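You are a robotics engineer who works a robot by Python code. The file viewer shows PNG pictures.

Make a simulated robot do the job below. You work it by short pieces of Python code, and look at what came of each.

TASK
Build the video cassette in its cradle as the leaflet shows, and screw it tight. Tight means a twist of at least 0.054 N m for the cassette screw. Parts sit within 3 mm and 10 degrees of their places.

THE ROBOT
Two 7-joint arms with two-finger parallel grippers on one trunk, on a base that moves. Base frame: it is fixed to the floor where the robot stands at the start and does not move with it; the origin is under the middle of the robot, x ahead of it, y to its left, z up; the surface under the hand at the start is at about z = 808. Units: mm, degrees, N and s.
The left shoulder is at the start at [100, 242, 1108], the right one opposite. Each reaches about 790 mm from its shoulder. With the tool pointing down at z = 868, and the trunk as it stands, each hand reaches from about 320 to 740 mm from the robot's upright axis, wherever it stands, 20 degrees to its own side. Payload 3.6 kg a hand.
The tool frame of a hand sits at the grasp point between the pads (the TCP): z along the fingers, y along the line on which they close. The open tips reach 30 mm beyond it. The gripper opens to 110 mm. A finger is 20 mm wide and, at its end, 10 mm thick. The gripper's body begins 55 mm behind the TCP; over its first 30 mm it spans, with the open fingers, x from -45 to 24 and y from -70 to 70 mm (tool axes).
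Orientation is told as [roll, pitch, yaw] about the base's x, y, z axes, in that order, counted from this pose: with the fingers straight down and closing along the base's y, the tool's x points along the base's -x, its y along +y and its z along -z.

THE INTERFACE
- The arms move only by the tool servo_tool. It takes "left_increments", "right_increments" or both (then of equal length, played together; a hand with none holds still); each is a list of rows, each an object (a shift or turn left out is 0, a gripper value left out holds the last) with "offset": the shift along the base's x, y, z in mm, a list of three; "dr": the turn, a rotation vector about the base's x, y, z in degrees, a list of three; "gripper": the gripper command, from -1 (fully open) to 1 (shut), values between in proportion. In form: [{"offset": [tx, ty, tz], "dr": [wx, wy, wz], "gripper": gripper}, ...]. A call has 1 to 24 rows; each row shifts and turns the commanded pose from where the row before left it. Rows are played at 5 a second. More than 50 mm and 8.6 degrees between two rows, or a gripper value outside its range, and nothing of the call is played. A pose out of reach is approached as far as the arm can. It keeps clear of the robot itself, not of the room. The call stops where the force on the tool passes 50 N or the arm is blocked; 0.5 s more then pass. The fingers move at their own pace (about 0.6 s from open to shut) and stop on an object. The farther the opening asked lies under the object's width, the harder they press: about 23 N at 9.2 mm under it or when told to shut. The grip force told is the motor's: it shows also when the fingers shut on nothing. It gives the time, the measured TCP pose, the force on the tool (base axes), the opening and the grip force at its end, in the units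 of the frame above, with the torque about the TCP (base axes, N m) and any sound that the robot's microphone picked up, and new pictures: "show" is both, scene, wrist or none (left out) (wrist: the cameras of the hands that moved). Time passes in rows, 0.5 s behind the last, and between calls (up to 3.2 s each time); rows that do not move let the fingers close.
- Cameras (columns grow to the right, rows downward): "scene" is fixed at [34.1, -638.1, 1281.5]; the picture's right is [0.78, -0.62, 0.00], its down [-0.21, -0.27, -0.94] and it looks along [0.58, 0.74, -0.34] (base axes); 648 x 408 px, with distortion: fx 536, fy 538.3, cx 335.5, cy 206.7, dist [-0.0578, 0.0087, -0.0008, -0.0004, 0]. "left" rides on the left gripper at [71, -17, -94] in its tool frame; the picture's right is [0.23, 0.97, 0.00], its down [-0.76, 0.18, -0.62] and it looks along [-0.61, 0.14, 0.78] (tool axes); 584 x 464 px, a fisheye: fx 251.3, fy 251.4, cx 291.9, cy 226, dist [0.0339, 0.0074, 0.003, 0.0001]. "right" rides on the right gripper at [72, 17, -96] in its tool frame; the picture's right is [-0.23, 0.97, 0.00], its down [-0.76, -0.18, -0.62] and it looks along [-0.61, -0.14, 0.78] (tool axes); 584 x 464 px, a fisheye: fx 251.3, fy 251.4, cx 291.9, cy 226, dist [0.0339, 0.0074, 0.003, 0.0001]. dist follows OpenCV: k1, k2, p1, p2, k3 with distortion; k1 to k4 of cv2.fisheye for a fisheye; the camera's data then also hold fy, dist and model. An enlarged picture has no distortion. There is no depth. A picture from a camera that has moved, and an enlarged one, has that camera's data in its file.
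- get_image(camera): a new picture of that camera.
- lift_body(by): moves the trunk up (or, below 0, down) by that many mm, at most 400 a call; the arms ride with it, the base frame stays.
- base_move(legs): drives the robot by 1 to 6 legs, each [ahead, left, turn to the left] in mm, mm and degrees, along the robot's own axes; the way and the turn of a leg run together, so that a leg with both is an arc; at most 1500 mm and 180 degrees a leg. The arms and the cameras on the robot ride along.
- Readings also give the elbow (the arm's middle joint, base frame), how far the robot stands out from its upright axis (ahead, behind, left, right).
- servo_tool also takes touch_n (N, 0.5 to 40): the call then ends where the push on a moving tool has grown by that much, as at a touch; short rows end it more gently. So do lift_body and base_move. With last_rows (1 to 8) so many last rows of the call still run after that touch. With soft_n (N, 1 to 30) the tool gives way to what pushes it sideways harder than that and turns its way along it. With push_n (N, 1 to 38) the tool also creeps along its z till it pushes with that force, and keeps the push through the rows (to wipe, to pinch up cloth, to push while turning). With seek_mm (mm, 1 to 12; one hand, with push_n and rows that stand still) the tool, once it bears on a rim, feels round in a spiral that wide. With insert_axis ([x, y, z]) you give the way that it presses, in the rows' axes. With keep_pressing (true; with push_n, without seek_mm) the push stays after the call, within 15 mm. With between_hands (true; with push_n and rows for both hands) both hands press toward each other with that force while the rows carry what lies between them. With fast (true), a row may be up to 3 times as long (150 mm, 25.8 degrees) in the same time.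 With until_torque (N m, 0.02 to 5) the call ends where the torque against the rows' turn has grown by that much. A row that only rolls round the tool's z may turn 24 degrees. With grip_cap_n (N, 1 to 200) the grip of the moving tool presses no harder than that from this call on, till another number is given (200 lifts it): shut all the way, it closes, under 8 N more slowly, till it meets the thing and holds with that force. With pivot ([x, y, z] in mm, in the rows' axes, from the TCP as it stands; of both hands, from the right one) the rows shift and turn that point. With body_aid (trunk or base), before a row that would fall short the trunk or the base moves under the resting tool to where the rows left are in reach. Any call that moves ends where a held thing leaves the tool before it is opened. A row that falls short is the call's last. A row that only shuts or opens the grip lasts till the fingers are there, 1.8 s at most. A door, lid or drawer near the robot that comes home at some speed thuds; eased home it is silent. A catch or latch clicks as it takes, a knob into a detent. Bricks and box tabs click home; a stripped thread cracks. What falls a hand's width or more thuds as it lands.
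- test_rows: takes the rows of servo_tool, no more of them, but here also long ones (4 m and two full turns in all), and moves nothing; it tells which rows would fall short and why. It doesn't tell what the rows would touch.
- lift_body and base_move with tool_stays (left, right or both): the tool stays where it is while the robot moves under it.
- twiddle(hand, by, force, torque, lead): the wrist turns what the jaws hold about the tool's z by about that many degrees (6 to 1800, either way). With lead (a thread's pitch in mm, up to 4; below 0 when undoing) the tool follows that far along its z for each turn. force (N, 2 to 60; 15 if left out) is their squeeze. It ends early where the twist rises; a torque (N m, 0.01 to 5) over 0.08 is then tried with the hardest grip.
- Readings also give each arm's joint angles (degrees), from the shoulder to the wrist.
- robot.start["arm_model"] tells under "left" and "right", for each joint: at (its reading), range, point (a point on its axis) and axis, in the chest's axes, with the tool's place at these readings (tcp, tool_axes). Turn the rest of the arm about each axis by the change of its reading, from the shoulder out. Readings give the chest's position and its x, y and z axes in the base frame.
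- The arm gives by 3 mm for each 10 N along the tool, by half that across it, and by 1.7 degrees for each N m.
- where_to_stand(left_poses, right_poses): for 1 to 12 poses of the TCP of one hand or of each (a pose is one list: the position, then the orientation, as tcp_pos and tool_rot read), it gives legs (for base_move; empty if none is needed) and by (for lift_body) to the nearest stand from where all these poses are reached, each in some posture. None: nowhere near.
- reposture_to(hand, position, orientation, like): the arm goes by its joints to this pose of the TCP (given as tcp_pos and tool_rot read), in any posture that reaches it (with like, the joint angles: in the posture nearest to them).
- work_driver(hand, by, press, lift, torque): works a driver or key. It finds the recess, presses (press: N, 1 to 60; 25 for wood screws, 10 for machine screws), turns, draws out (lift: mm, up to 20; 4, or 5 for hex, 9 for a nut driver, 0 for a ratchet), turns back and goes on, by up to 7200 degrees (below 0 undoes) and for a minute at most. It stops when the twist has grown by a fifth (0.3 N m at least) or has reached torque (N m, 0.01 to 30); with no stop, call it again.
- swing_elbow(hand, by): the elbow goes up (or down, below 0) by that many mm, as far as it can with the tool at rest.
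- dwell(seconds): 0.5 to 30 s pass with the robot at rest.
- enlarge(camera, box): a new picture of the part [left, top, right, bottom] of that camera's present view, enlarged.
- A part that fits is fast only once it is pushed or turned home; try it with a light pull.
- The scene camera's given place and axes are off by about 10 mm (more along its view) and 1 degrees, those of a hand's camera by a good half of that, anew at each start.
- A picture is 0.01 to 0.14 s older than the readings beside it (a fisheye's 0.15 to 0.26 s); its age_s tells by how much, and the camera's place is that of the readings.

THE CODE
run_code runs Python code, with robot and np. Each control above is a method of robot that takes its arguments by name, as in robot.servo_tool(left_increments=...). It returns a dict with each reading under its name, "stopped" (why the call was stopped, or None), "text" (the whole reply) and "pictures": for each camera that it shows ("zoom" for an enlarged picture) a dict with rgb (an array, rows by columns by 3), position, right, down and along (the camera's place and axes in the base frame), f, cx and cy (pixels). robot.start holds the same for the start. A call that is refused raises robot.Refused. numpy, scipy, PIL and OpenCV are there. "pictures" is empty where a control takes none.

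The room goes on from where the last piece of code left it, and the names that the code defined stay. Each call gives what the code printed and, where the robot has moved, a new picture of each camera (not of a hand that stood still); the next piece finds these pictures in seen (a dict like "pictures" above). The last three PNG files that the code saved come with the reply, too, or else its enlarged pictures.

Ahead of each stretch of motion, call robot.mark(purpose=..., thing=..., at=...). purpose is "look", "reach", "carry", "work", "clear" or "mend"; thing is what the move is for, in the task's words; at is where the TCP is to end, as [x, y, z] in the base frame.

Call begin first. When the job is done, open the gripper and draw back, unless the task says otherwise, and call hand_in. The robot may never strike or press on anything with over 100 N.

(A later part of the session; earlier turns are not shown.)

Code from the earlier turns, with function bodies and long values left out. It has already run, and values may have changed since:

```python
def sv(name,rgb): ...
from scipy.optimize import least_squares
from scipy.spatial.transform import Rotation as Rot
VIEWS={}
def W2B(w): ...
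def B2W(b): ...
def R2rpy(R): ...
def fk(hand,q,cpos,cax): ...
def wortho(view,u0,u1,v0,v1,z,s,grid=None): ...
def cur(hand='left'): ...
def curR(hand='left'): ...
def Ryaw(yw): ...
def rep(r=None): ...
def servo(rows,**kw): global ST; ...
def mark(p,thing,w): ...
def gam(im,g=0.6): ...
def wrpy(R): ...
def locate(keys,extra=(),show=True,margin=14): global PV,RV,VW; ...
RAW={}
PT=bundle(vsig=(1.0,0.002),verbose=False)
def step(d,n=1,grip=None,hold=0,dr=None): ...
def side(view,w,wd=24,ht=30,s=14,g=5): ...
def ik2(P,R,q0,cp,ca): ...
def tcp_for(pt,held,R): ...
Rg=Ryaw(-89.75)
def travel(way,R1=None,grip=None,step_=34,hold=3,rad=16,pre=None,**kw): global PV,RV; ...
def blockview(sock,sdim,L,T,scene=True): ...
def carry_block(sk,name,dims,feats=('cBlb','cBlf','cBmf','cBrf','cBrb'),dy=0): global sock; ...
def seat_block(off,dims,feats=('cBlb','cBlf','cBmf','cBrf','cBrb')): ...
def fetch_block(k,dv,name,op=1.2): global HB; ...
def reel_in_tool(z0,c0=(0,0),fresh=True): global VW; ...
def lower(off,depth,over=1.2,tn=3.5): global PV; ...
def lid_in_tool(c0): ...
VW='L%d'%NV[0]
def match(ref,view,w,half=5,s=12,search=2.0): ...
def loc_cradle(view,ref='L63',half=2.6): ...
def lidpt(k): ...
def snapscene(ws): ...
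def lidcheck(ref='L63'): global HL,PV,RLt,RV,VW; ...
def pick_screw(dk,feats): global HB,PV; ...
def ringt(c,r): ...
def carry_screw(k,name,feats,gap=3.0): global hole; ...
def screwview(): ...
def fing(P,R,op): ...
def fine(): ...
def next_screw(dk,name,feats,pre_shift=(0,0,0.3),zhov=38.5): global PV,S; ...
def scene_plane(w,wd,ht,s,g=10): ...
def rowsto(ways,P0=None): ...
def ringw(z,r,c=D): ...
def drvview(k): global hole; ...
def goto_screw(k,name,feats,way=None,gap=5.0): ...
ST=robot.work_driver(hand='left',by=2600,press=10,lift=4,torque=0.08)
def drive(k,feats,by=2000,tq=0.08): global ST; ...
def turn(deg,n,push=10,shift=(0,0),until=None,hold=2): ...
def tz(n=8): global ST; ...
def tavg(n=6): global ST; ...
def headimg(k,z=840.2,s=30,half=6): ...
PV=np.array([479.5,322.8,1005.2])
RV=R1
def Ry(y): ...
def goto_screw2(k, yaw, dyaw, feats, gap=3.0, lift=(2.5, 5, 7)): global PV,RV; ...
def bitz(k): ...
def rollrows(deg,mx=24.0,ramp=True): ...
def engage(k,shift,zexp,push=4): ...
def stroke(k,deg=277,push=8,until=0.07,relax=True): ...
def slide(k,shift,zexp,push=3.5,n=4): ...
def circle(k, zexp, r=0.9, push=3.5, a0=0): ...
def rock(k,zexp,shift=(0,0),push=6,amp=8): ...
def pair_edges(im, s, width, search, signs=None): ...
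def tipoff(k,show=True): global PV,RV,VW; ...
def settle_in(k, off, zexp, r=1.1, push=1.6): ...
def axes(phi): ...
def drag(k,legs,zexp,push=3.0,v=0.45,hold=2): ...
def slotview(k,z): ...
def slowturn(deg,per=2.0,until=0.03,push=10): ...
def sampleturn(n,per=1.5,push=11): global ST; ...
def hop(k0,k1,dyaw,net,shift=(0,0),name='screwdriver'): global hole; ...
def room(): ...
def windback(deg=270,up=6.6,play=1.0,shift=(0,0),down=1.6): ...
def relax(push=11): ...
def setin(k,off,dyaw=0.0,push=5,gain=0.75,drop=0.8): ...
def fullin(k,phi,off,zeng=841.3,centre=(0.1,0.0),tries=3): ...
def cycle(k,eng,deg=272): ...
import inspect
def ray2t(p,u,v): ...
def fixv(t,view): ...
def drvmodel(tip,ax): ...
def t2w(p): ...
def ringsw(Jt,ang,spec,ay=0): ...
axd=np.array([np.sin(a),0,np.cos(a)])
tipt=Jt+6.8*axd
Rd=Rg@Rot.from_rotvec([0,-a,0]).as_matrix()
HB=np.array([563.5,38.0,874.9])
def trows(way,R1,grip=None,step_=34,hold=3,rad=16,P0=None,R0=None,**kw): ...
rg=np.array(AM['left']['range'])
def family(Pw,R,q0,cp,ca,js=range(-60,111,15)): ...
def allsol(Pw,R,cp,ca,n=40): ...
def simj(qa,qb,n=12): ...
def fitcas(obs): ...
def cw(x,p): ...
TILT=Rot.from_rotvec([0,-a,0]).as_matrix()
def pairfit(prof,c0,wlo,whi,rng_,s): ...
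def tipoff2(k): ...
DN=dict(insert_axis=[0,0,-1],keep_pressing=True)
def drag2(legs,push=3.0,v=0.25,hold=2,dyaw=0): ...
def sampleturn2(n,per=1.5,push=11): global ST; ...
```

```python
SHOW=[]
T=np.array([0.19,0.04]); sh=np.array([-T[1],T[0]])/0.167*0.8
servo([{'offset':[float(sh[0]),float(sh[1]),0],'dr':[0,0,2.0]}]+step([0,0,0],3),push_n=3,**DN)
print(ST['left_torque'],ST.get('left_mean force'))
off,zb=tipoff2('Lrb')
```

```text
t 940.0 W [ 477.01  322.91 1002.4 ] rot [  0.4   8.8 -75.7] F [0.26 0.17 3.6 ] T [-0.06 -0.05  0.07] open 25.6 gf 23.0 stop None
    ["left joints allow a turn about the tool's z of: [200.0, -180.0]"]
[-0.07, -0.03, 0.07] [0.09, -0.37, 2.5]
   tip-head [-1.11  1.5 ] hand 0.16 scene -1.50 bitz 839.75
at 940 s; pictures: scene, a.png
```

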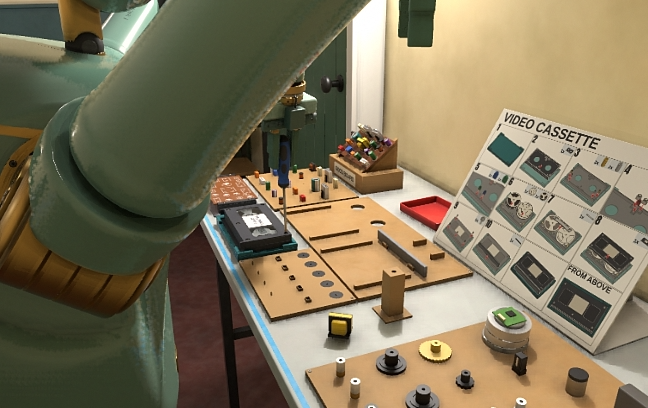

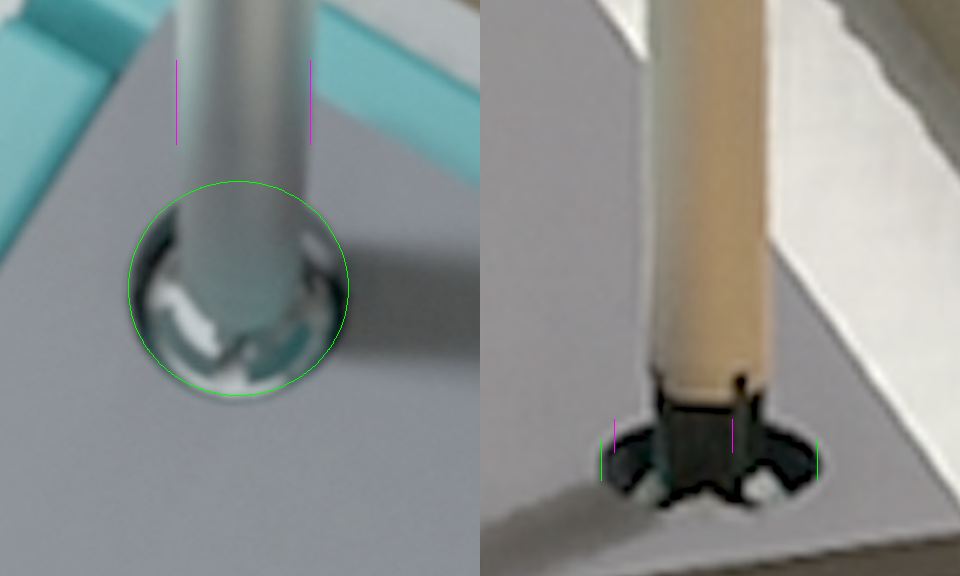

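```python
T=[]
for i in range(5):
    ST=robot.servo_tool(left_increments=[{'offset':[0,0,0],'dr':[0,0,1.5]}],push_n=3,**DN); T.append(ST['left_torque'])
    if len(T)>=2 and (T[-1][2]+T[-2][2])/2<0.025 or T[-1][2]<-0.01: break
print(T,ST['left_tool_rot'][2]+14.9)
```

```text
[[-0.05, -0.03, 0.03], [-0.05, -0.08, 0.03], [-0.06, -0.1, 0.01]] -71.39999999999999
at 942 s; pictures: scene, left
```

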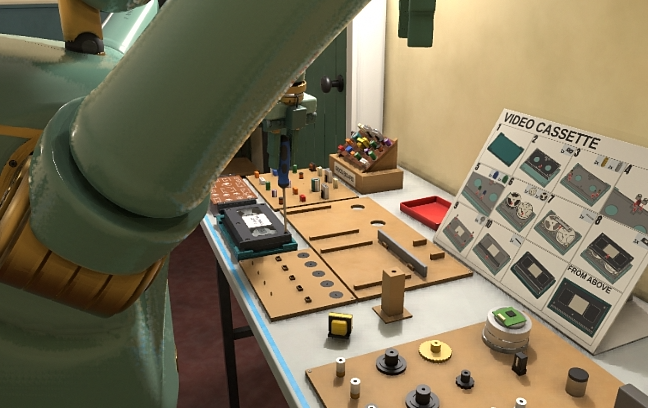

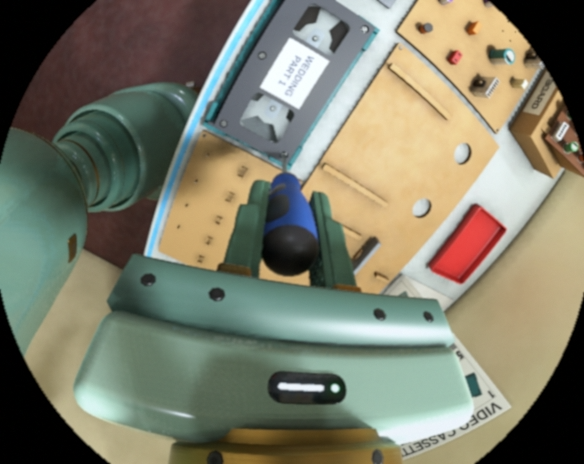

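```python
SHOW=[]
mark('clear','screwdriver',[478,322,1009])
servo([{'offset':[0.3,-0.2,1.0],'dr':[0,0,1.5]}]+step([0,0,1.5],1)+step([0,0,4.0],2,hold=1))
off,zb=tipoff2('Lrb')
```

```text
t 942.9 W [ 477.68  323.09 1007.5 ] rot [ -0.2   9.  -69.7] F [-0.3  -1.22 -0.8 ] T [0.01 0.01 0.  ] open 25.6 gf 22.7 stop None
    ["left joints allow a turn about the tool's z of: [210.0, -180.0]"]
   tip-head [-0.45  0.03] hand 0.34 scene -0.44 bitz 845.25
at 943 s; pictures: scene, left, a.png
```

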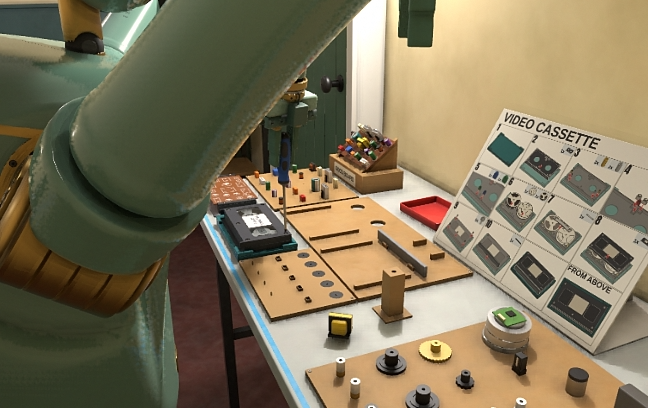

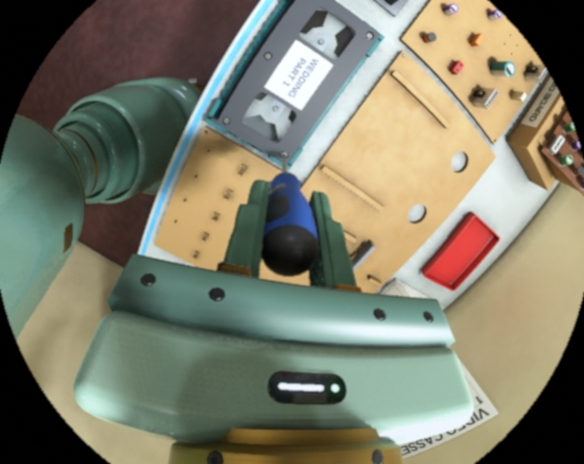

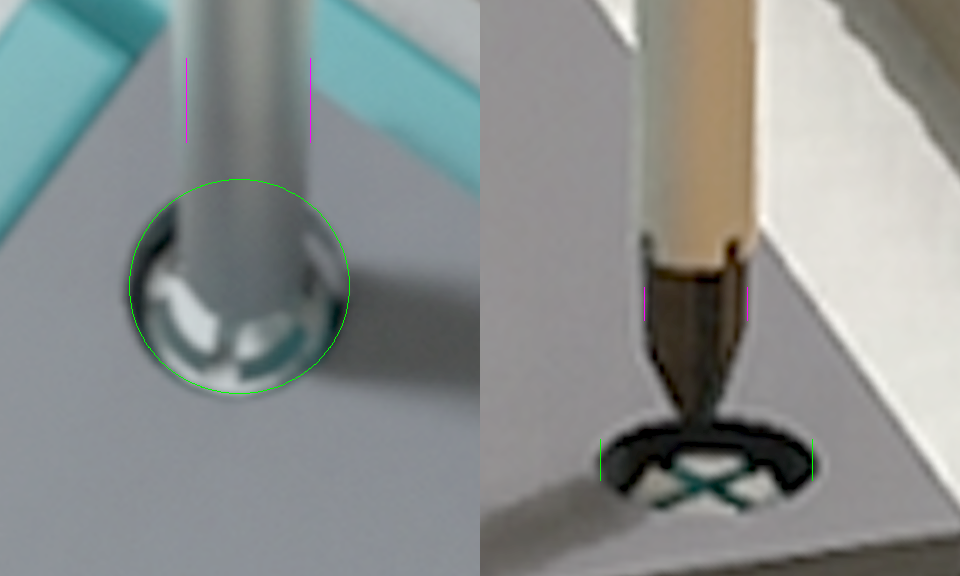

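```python
print(ST['left_joint angles'],B2W(ST['left_elbow']))
locate(['d1','d2','d3','bs1'],extra=[PT['tLrb']],margin=20,show=False)
tgB=tcp_for(HB+[0,0,9],tipt,Rd)
def segs(P0,R0,way,R1,L=45):
    pts=[P0]+[np.array(w,float) for w in way]; d=[np.linalg.norm(b-a_) for a_,b in zip(pts,pts[1:])]; tot=sum(d); rv=np.degrees(Rot.from_matrix(R1@R0.T).as_rotvec()); rows=[]
    for a_,b,l in zip(pts,pts[1:],d): rows+=step(b-a_,max(1,int(np.ceil(l/L))),dr=rv*l/tot)
    return rows
res=[]
for U_,V_,Z_ in [(u,v,z) for u in (400,440,480) for v in (400,460,520) for z in (1030,1100)]:
    rows=segs(PV,RV,[[U_,V_,Z_],tgB+[0,0,10]],Rd,L=48)
    tx=robot.test_rows(left_increments=rows)['text']; print(U_,V_,Z_,len(rows),tx[:150])
```

```text
[-18.8, 130.9, 32.5, 123.0, 141.1, -91.0, 7.7] [ 292.48  486.36 1291.5 ]
L236 vis [ 478.62  323.38 1007.18] [ -0.07   8.97 -69.74] | reading-vis [-0.94 -0.29  0.32] | cam corr [ 0.38 -1.13  0.21] [-0.08 -0.    0.02] {'bs1': 0.2}
400 400 1030 12 left hand would fall short: row 9, 10, 11, 12 (row 9: joint 2 at its end (1 is at the shoulder); short by 4.0 mm and 0.0 degrees; another posture of t
400 400 1100 12 left hand would fall short: row 9, 10, 11, 12 (row 9: joint 2 at its end (1 is at the shoulder); short by 7.0 mm and 0.0 degrees; another posture of t
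400 460 1030 14 left hand would fall short: row 12, 13, 14 (row 12: joint 2 at its end (1 is at the shoulder); short by 46.0 mm and 2.0 degrees; another posture of th
400 460 1100 14 left hand would fall short: row 11, 12, 13, 14 (row 11: joint 2 at its end (1 is at the shoulder); short by 4.0 mm and 0.0 degrees; another posture of
400 520 1030 16 left hand would fall short: row 14, 15, 16 (row 14: joint 2 at its end (1 is at the shoulder); short by 44.0 mm and 1.0 degrees; another posture of th
400 520 1100 16 left hand would fall short: row 14, 15, 16 (row 14: joint 2 at its end (1 is at the shoulder); short by 46.0 mm and 1.0 degrees; another posture of th
440 400 1030 11 left hand would fall short: row 8, 9, 10, 11 (row 8: joint 2 at its end (1 is at the shoulder); short by 9.0 mm and 0.0 degrees; another posture of th
440 400 1100 12 left hand would fall short: row 9, 10, 11, 12 (row 9: joint 2 at its end (1 is at the shoulder); short by 11.0 mm and 1.0 degrees; another posture of 
440 460 1030 13 left hand would fall short: row 10, 11, 12, 13 (row 10: joint 2 at its end (1 is at the shoulder); short by 5.0 mm and 0.0 degrees; another posture of
440 460 1100 14 left hand would fall short: row 11, 12, 13, 14 (row 11: joint 2 at its end (1 is at the shoulder); short by 9.0 mm and 0.0 degrees; another posture of
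440 520 1030 16 left hand would fall short: row 14, 15, 16 (row 14: joint 2 at its end (1 is at the shoulder); short by 46.0 mm and 1.0 degrees; another posture of th
440 520 1100 16 left hand would fall short: row 13, 14, 15, 16 (row 13: joint 2 at its end (1 is at the shoulder); short by 6.0 mm and 0.0 degrees; another posture of
480 400 1030 10 left hand would fall short: row 8, 9, 10 (row 8: joint 2 at its end (1 is at the shoulder); short by 45.0 mm and 2.0 degrees; another posture of the a
480 400 1100 11 left hand would fall short: row 9, 10, 11 (row 9: joint 2 at its end (1 is at the shoulder); short by 47.0 mm and 2.0 degrees; another posture of the 
480 460 1030 12 left hand would fall short: row 10, 11, 12 (row 10: joint 2 at its end (1 is at the shoulder); short by 44.0 mm and 2.0 degrees; another posture of th
480 460 1100 14 left hand would fall short: row 11, 12, 13, 14 (row 11: joint 2 at its end (1 is at the shoulder); short by 13.0 mm and 0.0 degrees; another posture o
480 520 1030 16 left hand would fall short: row 13, 14, 15, 16 (row 13: joint 2 at its end (1 is at the shoulder); short by 7.0 mm and 0.0 degrees; another posture of
480 520 1100 16 left hand would fall short: row 13, 14, 15, 16 (row 13: joint 2 at its end (1 is at the shoulder); short by 10.0 mm and 0.0 degrees; another posture o
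at 943 s; pictures: scene, 2301_zoom.png, 2302_zoom.png, 2303_zoom.png
```

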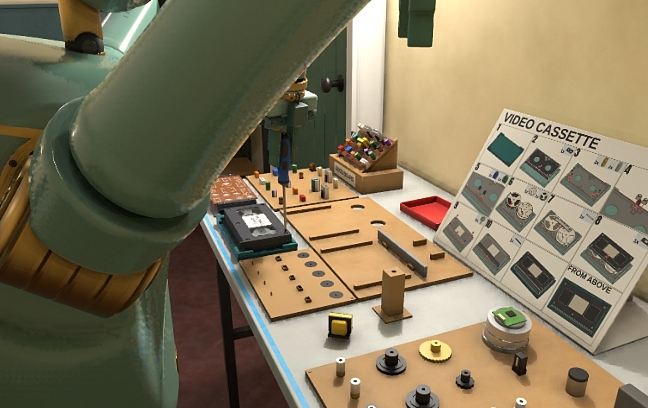

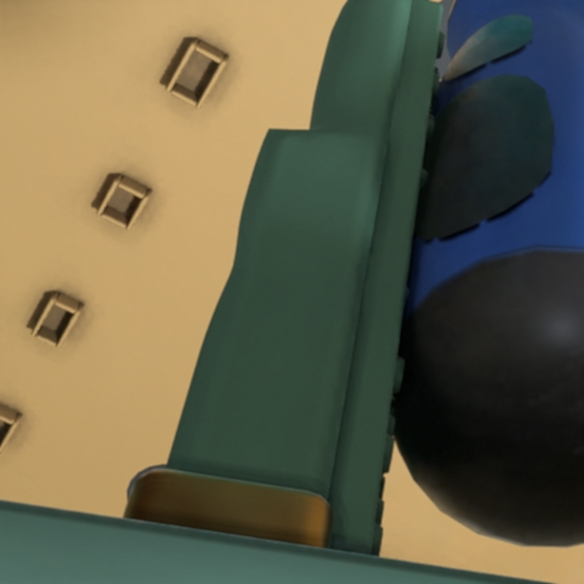

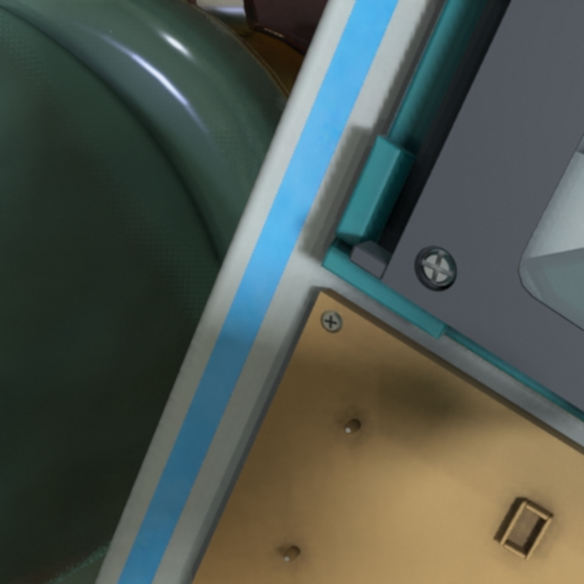

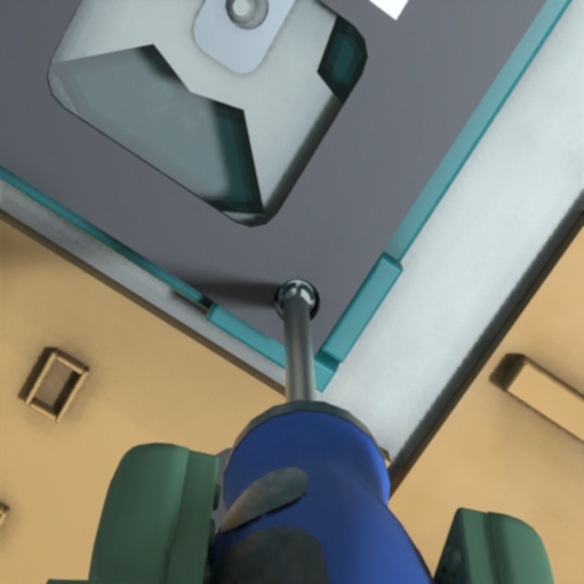

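```python
mark('carry','screwdriver',tgB+[0,0,50])
travel([PV+[0,0,95]],Rd,step_=30,hold=0)
cp=np.array(ST['chest position']); ca=ST['chest axes']; qa=np.array(ST['left_joint angles'])
goalP=tgB+[0,0,50]
qb,e=ik2(W2B(goalP),Rd,np.array([140,5,-118,80,160,-100,5.]),cp,ca); print(qa,qb,e); simj(qa,qb,8)
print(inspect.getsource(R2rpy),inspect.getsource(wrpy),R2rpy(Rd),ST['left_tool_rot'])
```

```text
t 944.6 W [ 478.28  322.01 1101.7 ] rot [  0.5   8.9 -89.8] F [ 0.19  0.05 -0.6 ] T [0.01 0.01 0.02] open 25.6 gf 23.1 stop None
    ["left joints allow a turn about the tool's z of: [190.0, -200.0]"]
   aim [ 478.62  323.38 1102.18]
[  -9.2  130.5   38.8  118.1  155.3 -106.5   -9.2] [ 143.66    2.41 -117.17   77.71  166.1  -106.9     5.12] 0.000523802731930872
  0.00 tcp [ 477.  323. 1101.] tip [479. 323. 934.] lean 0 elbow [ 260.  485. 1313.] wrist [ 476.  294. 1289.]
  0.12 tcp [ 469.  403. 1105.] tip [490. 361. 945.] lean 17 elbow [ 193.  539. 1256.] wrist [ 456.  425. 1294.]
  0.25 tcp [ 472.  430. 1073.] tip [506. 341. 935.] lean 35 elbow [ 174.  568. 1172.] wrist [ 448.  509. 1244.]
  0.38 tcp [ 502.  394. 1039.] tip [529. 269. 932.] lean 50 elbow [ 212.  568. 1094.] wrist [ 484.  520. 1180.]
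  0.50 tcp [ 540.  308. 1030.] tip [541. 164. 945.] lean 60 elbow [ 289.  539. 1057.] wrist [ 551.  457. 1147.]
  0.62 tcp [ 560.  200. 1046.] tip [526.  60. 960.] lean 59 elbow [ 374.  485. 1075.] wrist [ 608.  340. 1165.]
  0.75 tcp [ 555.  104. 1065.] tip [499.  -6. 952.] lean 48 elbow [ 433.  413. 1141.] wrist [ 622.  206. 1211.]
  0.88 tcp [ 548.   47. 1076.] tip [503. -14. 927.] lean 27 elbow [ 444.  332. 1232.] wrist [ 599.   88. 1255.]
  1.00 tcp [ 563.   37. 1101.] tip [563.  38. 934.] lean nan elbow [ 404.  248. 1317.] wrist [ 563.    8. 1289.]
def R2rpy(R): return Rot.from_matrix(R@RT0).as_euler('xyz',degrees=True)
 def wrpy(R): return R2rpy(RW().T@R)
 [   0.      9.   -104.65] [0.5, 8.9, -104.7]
at 945 s; pictures: scene, left
```

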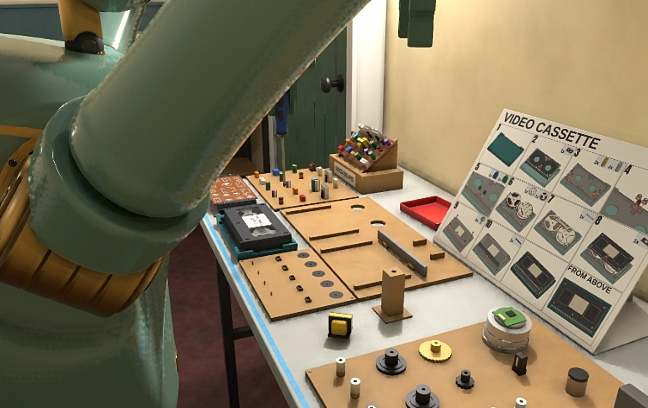

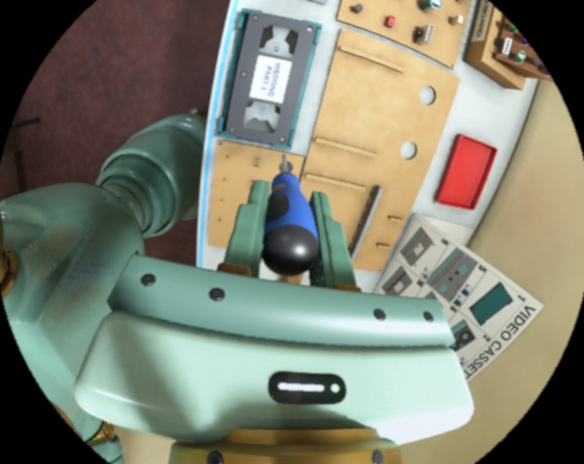

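```python
goalP=tgB+[0,0,32]
qb,e=ik2(W2B(goalP),Rd,np.array([131,6,-104,80,156,-115,17.]),cp,ca); print(qb,e)
mark('carry','screwdriver',goalP)
try:
    ST=robot.reposture_to(hand='left',position=[float(x) for x in W2B(goalP)],orientation=[float(x) for x in R2rpy(Rd)],like=[float(x) for x in qb]); rep(); print(ST['left_joint angles'])
except robot.Refused as e_: print('refused',e_)
```

```text
[ 132.9     6.23 -104.12   79.69  157.61 -116.47   17.43] 0.00010614448262438881
refused it found no way there; nothing moved
at 945 s; pictures: scene
```

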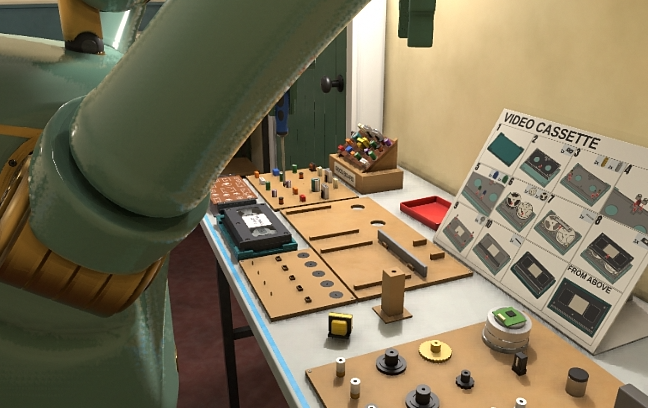

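```python
def evalj(qa,qb):
    Ps=[];Ts=[];Ls=[]
    for t in np.linspace(0,1,25):
        p,R,pts=fk('left',qa+(qb-qa)*t,cp,ca); Ps.append(B2W(p)); Ts.append(B2W(p+R@tipt)); Ls.append(np.degrees(np.arccos(np.clip(-(R@axd)[2],-1,1))))
    Ps=np.array(Ps);Ts=np.array(Ts); d=Ps[-1]-Ps[0]; u=np.clip((Ps-Ps[0])@d/(d@d),0,1); dev=np.linalg.norm(Ps-Ps[0]-u[:,None]*d,axis=1).max()
    q_=np.maximum(np.abs(Ts-[563.5,38,840])-[16,16,35],0)
    return min(Ps[0,2],Ps[-1,2])-Ps[:,2].min(),dev,max(Ls),Ts[:,2].min(),np.linalg.norm(q_,axis=1).min(),np.linalg.norm(np.diff(Ps,axis=0),axis=1).sum()
out=[]
for P_ in [(563,37,1052),(563,37,1060),(550,110,1050),(540,160,1040),(540,160,1060),(520,230,1050),(500,280,1060),(563,37,1070)]:
    for j3 in (-75,-90,-105,-120,-135,-145):
        def g(q):
            p,Rt,_=fk('left',q,cp,ca); return np.concatenate([p-W2B(P_),5*np.degrees(Rot.from_matrix(Rt@Rd.T).as_rotvec()),[3*(q[2]-j3)]])
        s=least_squares(g,np.array([131,6,-104,80,156,-115,17.])); q=s.x; m=np.minimum(q-rg[:,0],rg[:,1]-q).min()
        if m>3: r_=evalj(qa,q); out.append((P_,q,r_)); print(P_,q.round(0),'m %.0f'%m,'sink %.0f dev %.0f lean %.0f tipz %.0f blk %.0f len %.0f'%r_)
```

```text
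(563, 37, 1052) [ 108.    7.  -75.   83.  156. -154.   51.] m 8 sink 77 dev 147 lean 42 tipz 849 blk 1 len 653
(563, 37, 1052) [ 119.    8.  -90.   83.  150. -130.   31.] m 14 sink 63 dev 135 lean 47 tipz 874 blk 4 len 622
(563, 37, 1052) [ 130.    7. -105.   83.  153. -112.   17.] m 11 sink 50 dev 122 lean 53 tipz 879 blk 6 len 592
(563, 37, 1052) [ 141.    2. -120.   83.  160.  -98.    4.] m 4 sink 38 dev 108 lean 61 tipz 877 blk 10 len 583
(563, 37, 1060) [ 109.    7.  -75.   82.  158. -154.   52.] m 6 sink 81 dev 145 lean 42 tipz 855 blk 3 len 652
(563, 37, 1060) [ 120.    8.  -90.   82.  152. -130.   31.] m 12 sink 67 dev 134 lean 47 tipz 879 blk 11 len 621
(563, 37, 1060) [ 131.    7. -105.   82.  154. -113.   17.] m 10 sink 54 dev 122 lean 54 tipz 887 blk 13 len 592
(563, 37, 1060) [ 142.    2. -120.   82.  161.  -99.    3.] m 3 sink 43 dev 108 lean 61 tipz 885 blk 18 len 582
(550, 110, 1050) [ 107.   20.  -75.   96.  160. -153.   52.] m 4 sink 60 dev 136 lean 36 tipz 853 blk 57 len 547
(550, 110, 1050) [ 119.   22.  -90.   96.  151. -130.   31.] m 13 sink 50 dev 127 lean 40 tipz 872 blk 48 len 524
(550, 110, 1050) [ 131.   20. -105.   96.  150. -112.   18.] m 14 sink 40 dev 116 lean 46 tipz 876 blk 36 len 503
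(550, 110, 1050) [ 142.   16. -120.   96.  154.  -97.    4.] m 10 sink 31 dev 105 lean 53 tipz 875 blk 34 len 504
(540, 160, 1040) [ 106.   30.  -75.  104.  159. -152.   49.] m 5 sink 47 dev 135 lean 31 tipz 848 blk 107 len 487
(540, 160, 1040) [ 118.   31.  -90.  104.  150. -130.   30.] m 14 sink 40 dev 126 lean 36 tipz 861 blk 97 len 469
(540, 160, 1040) [ 130.   30. -105.  104.  147. -113.   17.] m 17 sink 33 dev 118 lean 41 tipz 865 blk 76 len 454
(540, 160, 1040) [ 142.   25. -120.  104.  149.  -98.    5.] m 15 sink 26 dev 108 lean 48 tipz 865 blk 63 len 459
(540, 160, 1040) [ 153.   18. -135.  104.  155.  -83.   -9.] m 9 sink 22 dev 96 lean 56 tipz 860 blk 66 len 499
(540, 160, 1060) [ 121.   31.  -90.  103.  153. -132.   30.] m 11 sink 49 dev 124 lean 37 tipz 877 blk 96 len 466
(540, 160, 1060) [ 133.   29. -105.  103.  151. -115.   17.] m 13 sink 43 dev 116 lean 42 tipz 883 blk 76 len 453
(540, 160, 1060) [ 144.   25. -120.  103.  152. -100.    4.] m 12 sink 37 dev 106 lean 48 tipz 882 blk 64 len 457
(540, 160, 1060) [ 155.   17. -135.  103.  158.  -86.  -10.] m 6 sink 30 dev 95 lean 57 tipz 877 blk 66 len 494
(520, 230, 1050) [ 120.   44.  -90.  112.  153. -133.   28.] m 11 sink 37 dev 127 lean 30 tipz 865 blk 167 len 397
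(520, 230, 1050) [ 133.   43. -105.  112.  149. -118.   16.] m 15 sink 35 dev 121 lean 34 tipz 871 blk 144 len 392
(520, 230, 1050) [ 144.   39. -120.  112.  148. -104.    5.] m 16 sink 33 dev 114 lean 40 tipz 871 blk 115 len 400
(520, 230, 1050) [ 155.   32. -135.  112.  150.  -90.   -7.] m 12 sink 30 dev 103 lean 47 tipz 867 blk 94 len 433
(500, 280, 1060) [ 123.   54.  -90.  117.  156. -137.   26.] m 8 sink 36 dev 131 lean 26 tipz 872 blk 219 len 353
(500, 280, 1060) [ 135.   53. -105.  117.  152. -124.   15.] m 12 sink 37 dev 127 lean 30 tipz 875 blk 198 len 353
(500, 280, 1060) [ 147.   50. -120.  117.  149. -112.    5.] m 15 sink 38 dev 122 lean 35 tipz 877 blk 170 len 363
(500, 280, 1060) [ 158.   44. -135.  117.  149.  -98.   -6.] m 12 sink 38 dev 113 lean 40 tipz 875 blk 135 len 391
(563, 37, 1070) [ 110.    6.  -75.   81.  160. -156.   52.] m 4 sink 85 dev 144 lean 43 tipz 862 blk 11 len 651
(563, 37, 1070) [ 121.    8.  -90.   81.  154. -131.   31.] m 10 sink 71 dev 133 lean 48 tipz 885 blk 19 len 621
(563, 37, 1070) [ 132.    6. -105.   81.  156. -114.   17.] m 8 sink 59 dev 121 lean 54 tipz 896 blk 22 len 592
at 945 s; pictures: none, as the robot has not moved
```

```python
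goalP=np.array([540,160,1060.])
qb,e=ik2(W2B(goalP),Rd,np.array([138,27,-112,103,151,-108,11.]),cp,ca); print(qb,e,evalj(qa,qb))
mark('carry','screwdriver',tgB)
try:
    ST=robot.reposture_to(hand='left',position=[float(x) for x in W2B(goalP)],orientation=[float(x) for x in R2rpy(Rd)],like=[float(x) for x in qb]); rep(); print(ST['left_joint angles'])
    PV=goalP.copy(); RV=Rd
    if ST['stopped'] is None:
        travel([tgB+[0,0,8],tgB],Rd,step_=30,hold=3)
        locate(['d3','d4','d5','bs2'],extra=[HB,HB+[0,0,20]],margin=20)
        tw=t2w(tipt); print('tip',tw,'axis',B2W(RV@axd))
        sv('a.png',np.hstack([scene_plane([563.5,38,895],40,70,14,g=5),side(VW,[563.5,38,895],40,70,14)]))
except robot.Refused as e_: print('refused',e_)
```

```text
[ 138.14   27.72 -112.01  102.73  151.12 -107.9    11.04] 1.2417565812321947e-05 (np.float64(39.984074973935435), np.float64(111.70500592871504), np.float64(44.927264981299956), np.float64(883.4487002995857), np.float64(67.88258626475854), np.float64(451.8947625785764))
refused it found no way there; nothing moved
at 945 s; pictures: scene
```

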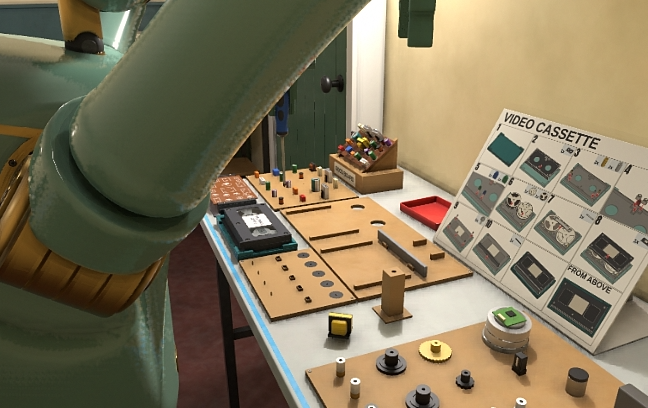

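```python
cands=sorted([o for o in out if o[2][3]>=860 and o[2][4]>=30 and o[2][0]<46],key=lambda o:(o[2][2]+o[2][0]*0.3))
done=False
for P_,q,r_ in cands:
    try:
        ST=robot.reposture_to(hand='left',position=[float(x) for x in W2B(P_)],orientation=[float(x) for x in R2rpy(Rd)],like=[float(x) for x in q]); rep(); print(P_,q,ST['left_joint angles']); done=True; PV=np.array(P_,float); RV=Rd; break
    except robot.Refused as e_: print(P_,q.round(0),'refused',e_)
```

```text
(500, 280, 1060) [ 123.   54.  -90.  117.  156. -137.   26.] refused it found no way there; nothing moved
(500, 280, 1060) [ 135.   53. -105.  117.  152. -124.   15.] refused it found no way there; nothing moved
(520, 230, 1050) [ 120.   44.  -90.  112.  153. -133.   28.] refused it found no way there; nothing moved
(520, 230, 1050) [ 133.   43. -105.  112.  149. -118.   16.] refused it found no way there; nothing moved
(500, 280, 1060) [ 147.   50. -120.  117.  149. -112.    5.] refused it found no way there; nothing moved
(540, 160, 1040) [ 118.   31.  -90.  104.  150. -130.   30.] refused it found no way there; nothing moved
(520, 230, 1050) [ 144.   39. -120.  112.  148. -104.    5.] refused it found no way there; nothing moved
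(540, 160, 1040) [ 130.   30. -105.  104.  147. -113.   17.] refused it found no way there; nothing moved
(500, 280, 1060) [ 158.   44. -135.  117.  149.  -98.   -6.] refused it found no way there; nothing moved
(540, 160, 1060) [ 133.   29. -105.  103.  151. -115.   17.] refused it found no way there; nothing moved
(540, 160, 1040) [ 142.   25. -120.  104.  149.  -98.    5.] refused it found no way there; nothing moved
(520, 230, 1050) [ 155.   32. -135.  112.  150.  -90.   -7.] refused it found no way there; nothing moved
(550, 110, 1050) [ 131.   20. -105.   96.  150. -112.   18.] refused it found no way there; nothing moved
(540, 160, 1060) [ 144.   25. -120.  103.  152. -100.    4.] refused it found no way there; nothing moved
(550, 110, 1050) [ 142.   16. -120.   96.  154.  -97.    4.] refused it found no way there; nothing moved
(540, 160, 1060) [ 155.   17. -135.  103.  158.  -86.  -10.] refused it found no way there; nothing moved
at 945 s; pictures: scene
```

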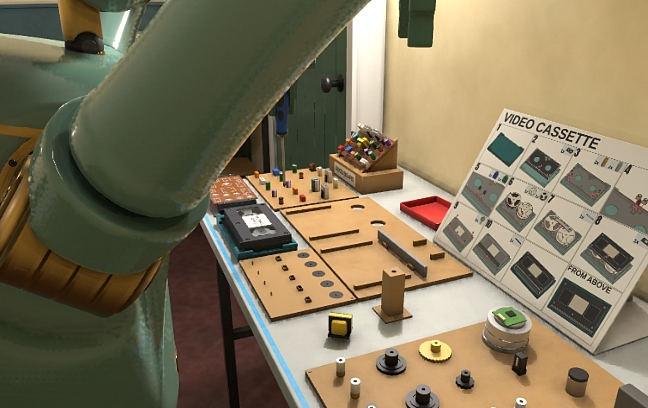

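```python
bx=np.array(ST['robot x, y, heading'][:2]+[0.])
def turned(deg,dv=0,du=0):
    Rz=Rot.from_euler('z',deg,degrees=True).as_matrix(); return Rz@(cp-bx)+bx+W2B([du,dv,0]),(Rz@np.array(ca).T).T
def best(Pw,R,c,A,js=range(15,106,5)):
    b=None; q_=qa.copy()
    for j3 in js:
        def g(q):
            p,Rt,_=fk('left',q,c,A); return np.concatenate([p-W2B(Pw),5*np.degrees(Rot.from_matrix(Rt@R.T).as_rotvec()),[3*(q[2]-j3)]])
        s=least_squares(g,q_); q=q_=s.x; m=np.minimum(q-rg[:,0],rg[:,1]-q).min()
        if b is None or m>b[0]: b=(m,q)
    return 'm %.0f %s'%(b[0],b[1].round(0))
for dg in (-20,-25,-30,-35,-40):
    c,A=turned(dg); print('turn',dg)
    for yw in (-90,-135,-170):
        R_=Ryaw(yw)@TILT; t_=tcp_for(HB+[0,0,9],tipt,R_); print('   yaw',yw,best(t_,R_,c,A),'|',best(t_-[0,0,80],R_,c,A))
    print('   flap',best([666,193,853],Rg,c,A),'| site',best([389,407,860],Rg,c,A))
c,A=turned(0); print('as is: flap',best([666,193,853],Rg,c,A),'| site',best([389,407,860],Rg,c,A),best([389,407,890],Rg,c,A))
print(robot.where_to_stand(left_poses=[[float(x) for x in np.r_[W2B(tgB),R2rpy(Rd)]]])['text'])
```

```text
turn -20
   yaw -90 m 6 [ -56.  141.   85.  108.  154. -128.   44.] | m 6 [ -60.  141.   75.  112.  138. -111.   36.]
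   yaw -135 m 8 [ -55.  139.   85.  113.  146. -123.   -1.] | m 7 [ -59.  139.   75.  117.  130. -107.   -7.]
   yaw -170 m 11 [ -54.  136.   85.  117.  140. -116.  -39.] | m 10 [-54. 137.  70. 121. 124. -97. -46.]
   flap m 17 [-47. 130.  30.  99. 124. -63. -20.] | site m 3 [ -47.   33.   65.  141.  119. -135.  -22.]
turn -25
   yaw -90 m 11 [ -43.  135.   70.  113.  153. -117.   37.] | m 12 [ -51.  135.   65.  117.  137. -104.   34.]
   yaw -135 m 15 [ -50.  132.   80.  118.  147. -121.   -0.] | m 14 [ -50.  133.   65.  123.  129. -101.   -8.]
   yaw -170 m 18 [ -45.  129.   75.  122.  140. -111.  -41.] | m 17 [-49. 130.  65. 126. 124. -96. -44.]
   flap m 25 [-41. 120.  25. 104. 120. -66. -17.] | site m 3 [ -53.   26.   71.  141.  116. -128.  -31.]
turn -30
   yaw -90 m 12 [ -26.  133.   50.  118.  152. -105.   28.] | m 20 [ -46.  127.   60.  123.  137. -104.   35.]
   yaw -135 m 18 [ -32.  127.   60.  123.  146. -109.   -8.] | m 16 [-37. 129.  50. 128. 128. -93. -11.]
   yaw -170 m 17 [-19. 129.  45. 127. 140. -93. -53.] | m 13 [-24. 133.  35. 131. 122. -75. -53.]
   flap m 36 [-29. 111.  15. 108. 117. -69. -15.] | site m 5 [ -59.   19.   75.  139.  113. -121.  -40.]
turn -35
   yaw -90 m 12 [ -13.  130.   35.  123.  152. -100.   25.] | m 17 [-25. 127.  35. 127. 136. -90.  27.]
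   yaw -135 m 16 [-10. 128.  35. 128. 145. -97. -17.] | m 12 [-17. 133.  25. 132. 127. -77. -19.]
   yaw -170 m 13 [ -1. 131.  25. 131. 140. -84. -59.] | m 8 [ -9. 138.  15. 136. 122. -61. -60.]
   flap m 33 [-14.  85.  15. 111. 112. -98.  -5.] | site m -51 [-117.   28.   67.  137.   98.  -42.  -65.]
turn -40
   yaw -90 m 12 [  1. 129.  20. 127. 152. -97.  22.] | m 12 [ -9. 130.  15. 132. 135. -80.  21.]
   yaw -135 m 12 [  6. 132.  15. 132. 145. -88. -25.] | m 7 [ -7. 127.  15. 137. 126. -79. -17.]
   yaw -170 m 9 [ 10. 126.  15. 135. 141. -88. -57.] | m 4 [ -4. 119.  15. 140. 121. -82. -49.]
   flap m 35 [  -4.   66.   21.  109.  115. -129.    6.] | site m -104 [-14. 119.  75. 248.  88. -47. 152.]
as is: flap m -8 [-72. 155.  65.  74. 126. -83. -20.] | site m 8 [  -5.   62.   16.  136.  120. -137.   -4.] m 7 [   2.   60.   16.  137.  137. -154.   11.]
legs: []
by: 0.0
at 945 s; pictures: scene
```

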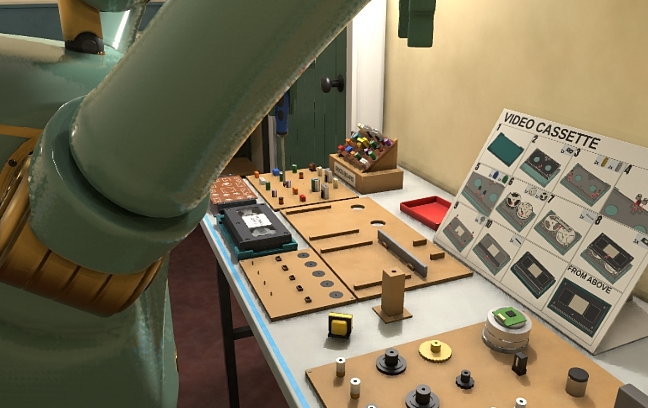

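```python
for dg,dv,du in [(-25,0,0),(-25,0,-40),(-25,0,-70),(-22,-40,-40),(-18,-80,-30),(-12,-130,-20),(-28,0,-60)]:
    c,A=turned(dg,dv,du); R_=Ryaw(-90+dg)@TILT; t_=tcp_for(HB+[0,0,9],tipt,R_)
    Rz=Rot.from_euler('z',dg,degrees=True).as_matrix(); ride=B2W(Rz@(W2B(PV)-bx)+bx)+[du,dv,0]
    print((dg,dv,du),'ride',ride.round(0),'block',best(t_,R_,c,A),best(t_-[0,0,80],R_,c,A))
    print('      flap',best([666,193,853],Rg,c,A),'| site',best([389,407,860],Rg,c,A,range(-60,61,10)),best([389,407,885],Rg,c,A,range(-60,61,10)))
k_=[k for k in RAW if k in VIEWS][-14:]; print([(k,B2W(VIEWS[k][1]).round(0)) for k in k_])
```

```text
(-25, 0, 0) ride [ 572.  121. 1102.] block m 13 [ -46.  134.   75.  116.  150. -119.   16.] m 13 [ -50.  134.   65.  120.  133. -103.   11.]
      flap m 25 [-41. 120.  25. 104. 120. -66. -17.] | site m -2 [ -42.  148.  -43.  146.  151.   32. -103.] m -4 [-28. 151. -50. 146. 150.  15. -98.]
(-25, 0, -40) ride [ 532.  121. 1102.] block m 13 [ -53.  134.   80.  108.  149. -125.   14.] m 13 [ -52.  134.   65.  112.  133. -104.    4.]
      flap m 21 [-45. 126.  25.  93. 128. -63. -27.] | site m 1 [ -27.  146.  -47.  137.  156.    7. -100.] m 4 [-14. 142. -38. 140.  89. -26. -11.]
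(-25, 0, -70) ride [ 502.  121. 1102.] block m 12 [ -54.  135.   80.  101.  147. -126.    9.] m 12 [ -53.  135.   65.  105.  132. -104.   -1.]
      flap m 17 [-48. 130.  25.  84. 136. -63. -34.] | site m 15 [-17. 129. -27. 129.  97. -41. -12.] m 13 [ -8. 132. -29. 131. 108. -47. -18.]
(-22, -40, -40) ride [ 526.  107. 1102.] block m 15 [ -49.  132.   75.  109.  148. -122.   10.] m 14 [ -52.  132.   65.  113.  132. -105.    3.]
      flap m 20 [-46. 127.  25.  90. 130. -64. -33.] | site m 4 [-23. 143. -49. 129. 149.  -4. -93.] m 12 [-11. 135. -34. 130. 109. -39. -29.]
(-18, -80, -30) ride [ 525.  101. 1102.] block m 16 [ -48.  131.   75.  110.  148. -122.   10.] m 14 [ -48.  133.   60.  114.  132. -101.    1.]
      flap m 19 [-46. 128.  25.  88. 132. -63. -38.] | site m 21 [-16. 126. -31. 116. 116. -43. -44.] m 18 [ -8. 129. -33. 119. 122. -49. -46.]
(-12, -130, -20) ride [ 515.  101. 1102.] block m 15 [ -49.  132.   75.  109.  148. -122.   10.] m 14 [ -52.  132.   65.  113.  132. -105.    3.]
      flap m 15 [-51. 131.  30.  83. 134. -66. -44.] | site m 28 [-11. 119. -29. 101. 131. -56. -67.] m 25 [ -4. 122. -32. 104. 134. -60. -65.]
(-28, 0, -60) ride [ 517.   94. 1102.] block m 17 [ -49.  129.   75.  107.  147. -123.    7.] m 16 [ -49.  131.   60.  111.  132. -102.   -2.]
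      flap m 22 [-42. 125.  20.  90. 131. -62. -31.] | site m 1 [-29. 146. -50. 134. 121.   8. -64.] m 7 [-15. 139. -35. 137.  91. -32.  -6.]
[('L223', array([ 333.,  294., 1099.])), ('L224', array([ 334.,  298., 1099.])), ('L225', array([ 425.,  255., 1099.])), ('L226', array([ 345.,  280., 1101.])), ('L227', array([ 345.,  277., 1097.])), ('L228', array([ 343.,  276., 1097.])), ('L229', array([ 346.,  277., 1098.])), ('L230', array([ 501.,  392., 1100.])), ('L231', array([ 501.,  392., 1100.])), ('L232', array([ 449.,  395., 1087.])), ('L233', array([ 439.,  401., 1088.])), ('L234', array([ 439.,  401., 1088.])), ('L235', array([ 422.,  341., 1112.])), ('L236', array([ 443.,  371., 1111.]))]
at 945 s; pictures: none, as the robot has not moved
```

```python
mark('carry','screwdriver',tgB)
r_=robot.base_move(legs=[[-64,-14,-25]]); ST=r_; rep(); print(ST['robot x, y, heading'],ST['left_joint angles'])
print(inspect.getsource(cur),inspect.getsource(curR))
```

```text
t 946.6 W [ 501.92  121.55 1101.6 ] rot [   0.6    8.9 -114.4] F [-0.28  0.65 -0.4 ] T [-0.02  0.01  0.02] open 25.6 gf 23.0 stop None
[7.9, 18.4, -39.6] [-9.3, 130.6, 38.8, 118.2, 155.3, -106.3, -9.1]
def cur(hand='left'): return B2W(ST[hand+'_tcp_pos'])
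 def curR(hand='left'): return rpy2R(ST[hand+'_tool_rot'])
at 947 s; pictures: scene, right, left
```

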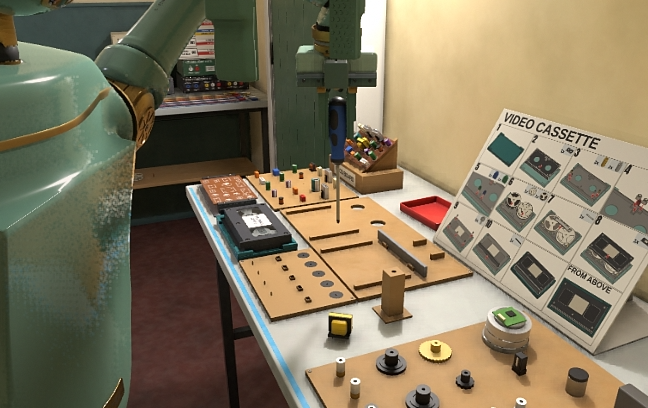

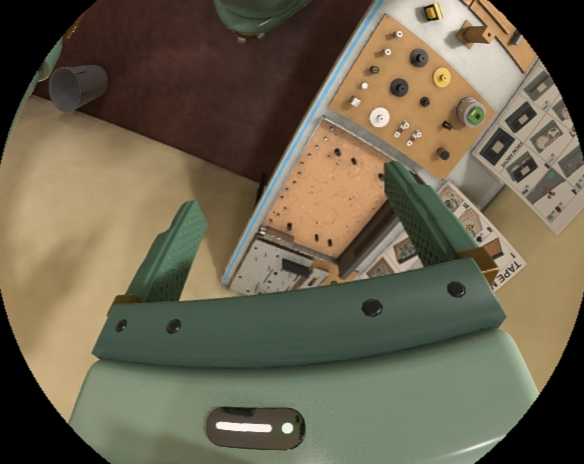

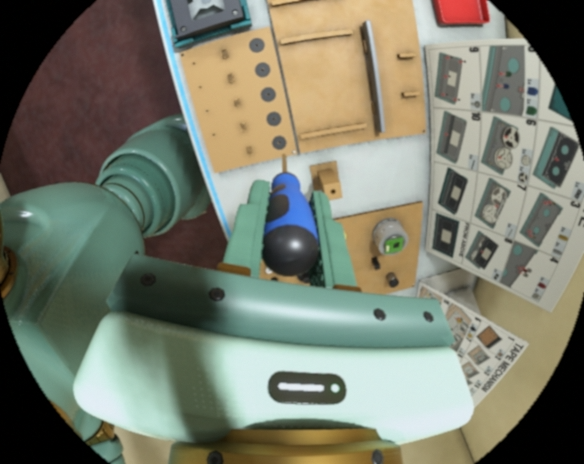

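```python
locate(['d1','d2','d3','d4','d5','bs1','bs2','bs4'],extra=[HB,np.array([666,110,828.]),np.array([666,280,828.]),np.array([666,193,828.])],margin=20)
VFL=VW
tgB=tcp_for(HB+[0,0,7],tipt,Rd)
travel([tgB+[-5,8,18],tgB],Rd,step_=22,hold=3)
print(ST['left_joint angles'])
locate(['d3','d4','d5','bs2','bs4'],extra=[HB,HB+[0,0,20]],margin=20)
tw=t2w(tipt); print('tip',tw,'axis',B2W(RV@axd))
sv('a.png',np.hstack([scene_plane([563.5,38,895],40,70,14,g=5),side(VW,[563.5,38,895],40,70,14)]))
sv('b.png',gam(wortho(VW,548,579,22,54,874.9,20,grid=5),0.7))
```

```text
L237 vis [ 503.33  121.51 1099.42] [   0.49    9.12 -114.47] | reading-vis [-1.4   0.04  2.18] | cam corr [-0.03  0.98 -0.95] [ 0.09 -0.   -0.06] {'d1': 0.6, 'd2': 0.5, 'd3': 0.1, 'd4': 0.4, 'd5': 0.9, 'bs1': 0.5, 'bs4': 0.4}
t 949.0 W [ 563.35   36.9  1050.9 ] rot [ -0.2   8.8 -89.6] F [ 0.41  0.42 -1.2 ] T [ 0.03 -0.02 -0.01] open 25.6 gf 22.5 stop None
    ["left joints allow a turn about the tool's z of: [220.0, -160.0]"]
   aim [ 563.24   37.4  1049.2 ]
[-36.6, 141.2, 54.4, 98.8, 151.3, -106.6, 16.3]
L238 vis [ 563.76   38.02 1049.94] [ -0.07   8.71 -89.56] | reading-vis [-0.41 -1.12  0.96] | cam corr [-0.41  0.06 -0.17] [-0.01  0.01 -0.04] {'d3': 0.5, 'd4': 0.3, 'd5': 0.5, 'bs2': 0.8, 'bs4': 0.1}
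tip [563.81  37.77 882.64] axis [-0.   -0.01 -1.  ]
at 949 s; pictures: scene, left, m.png, a.png, b.png
```

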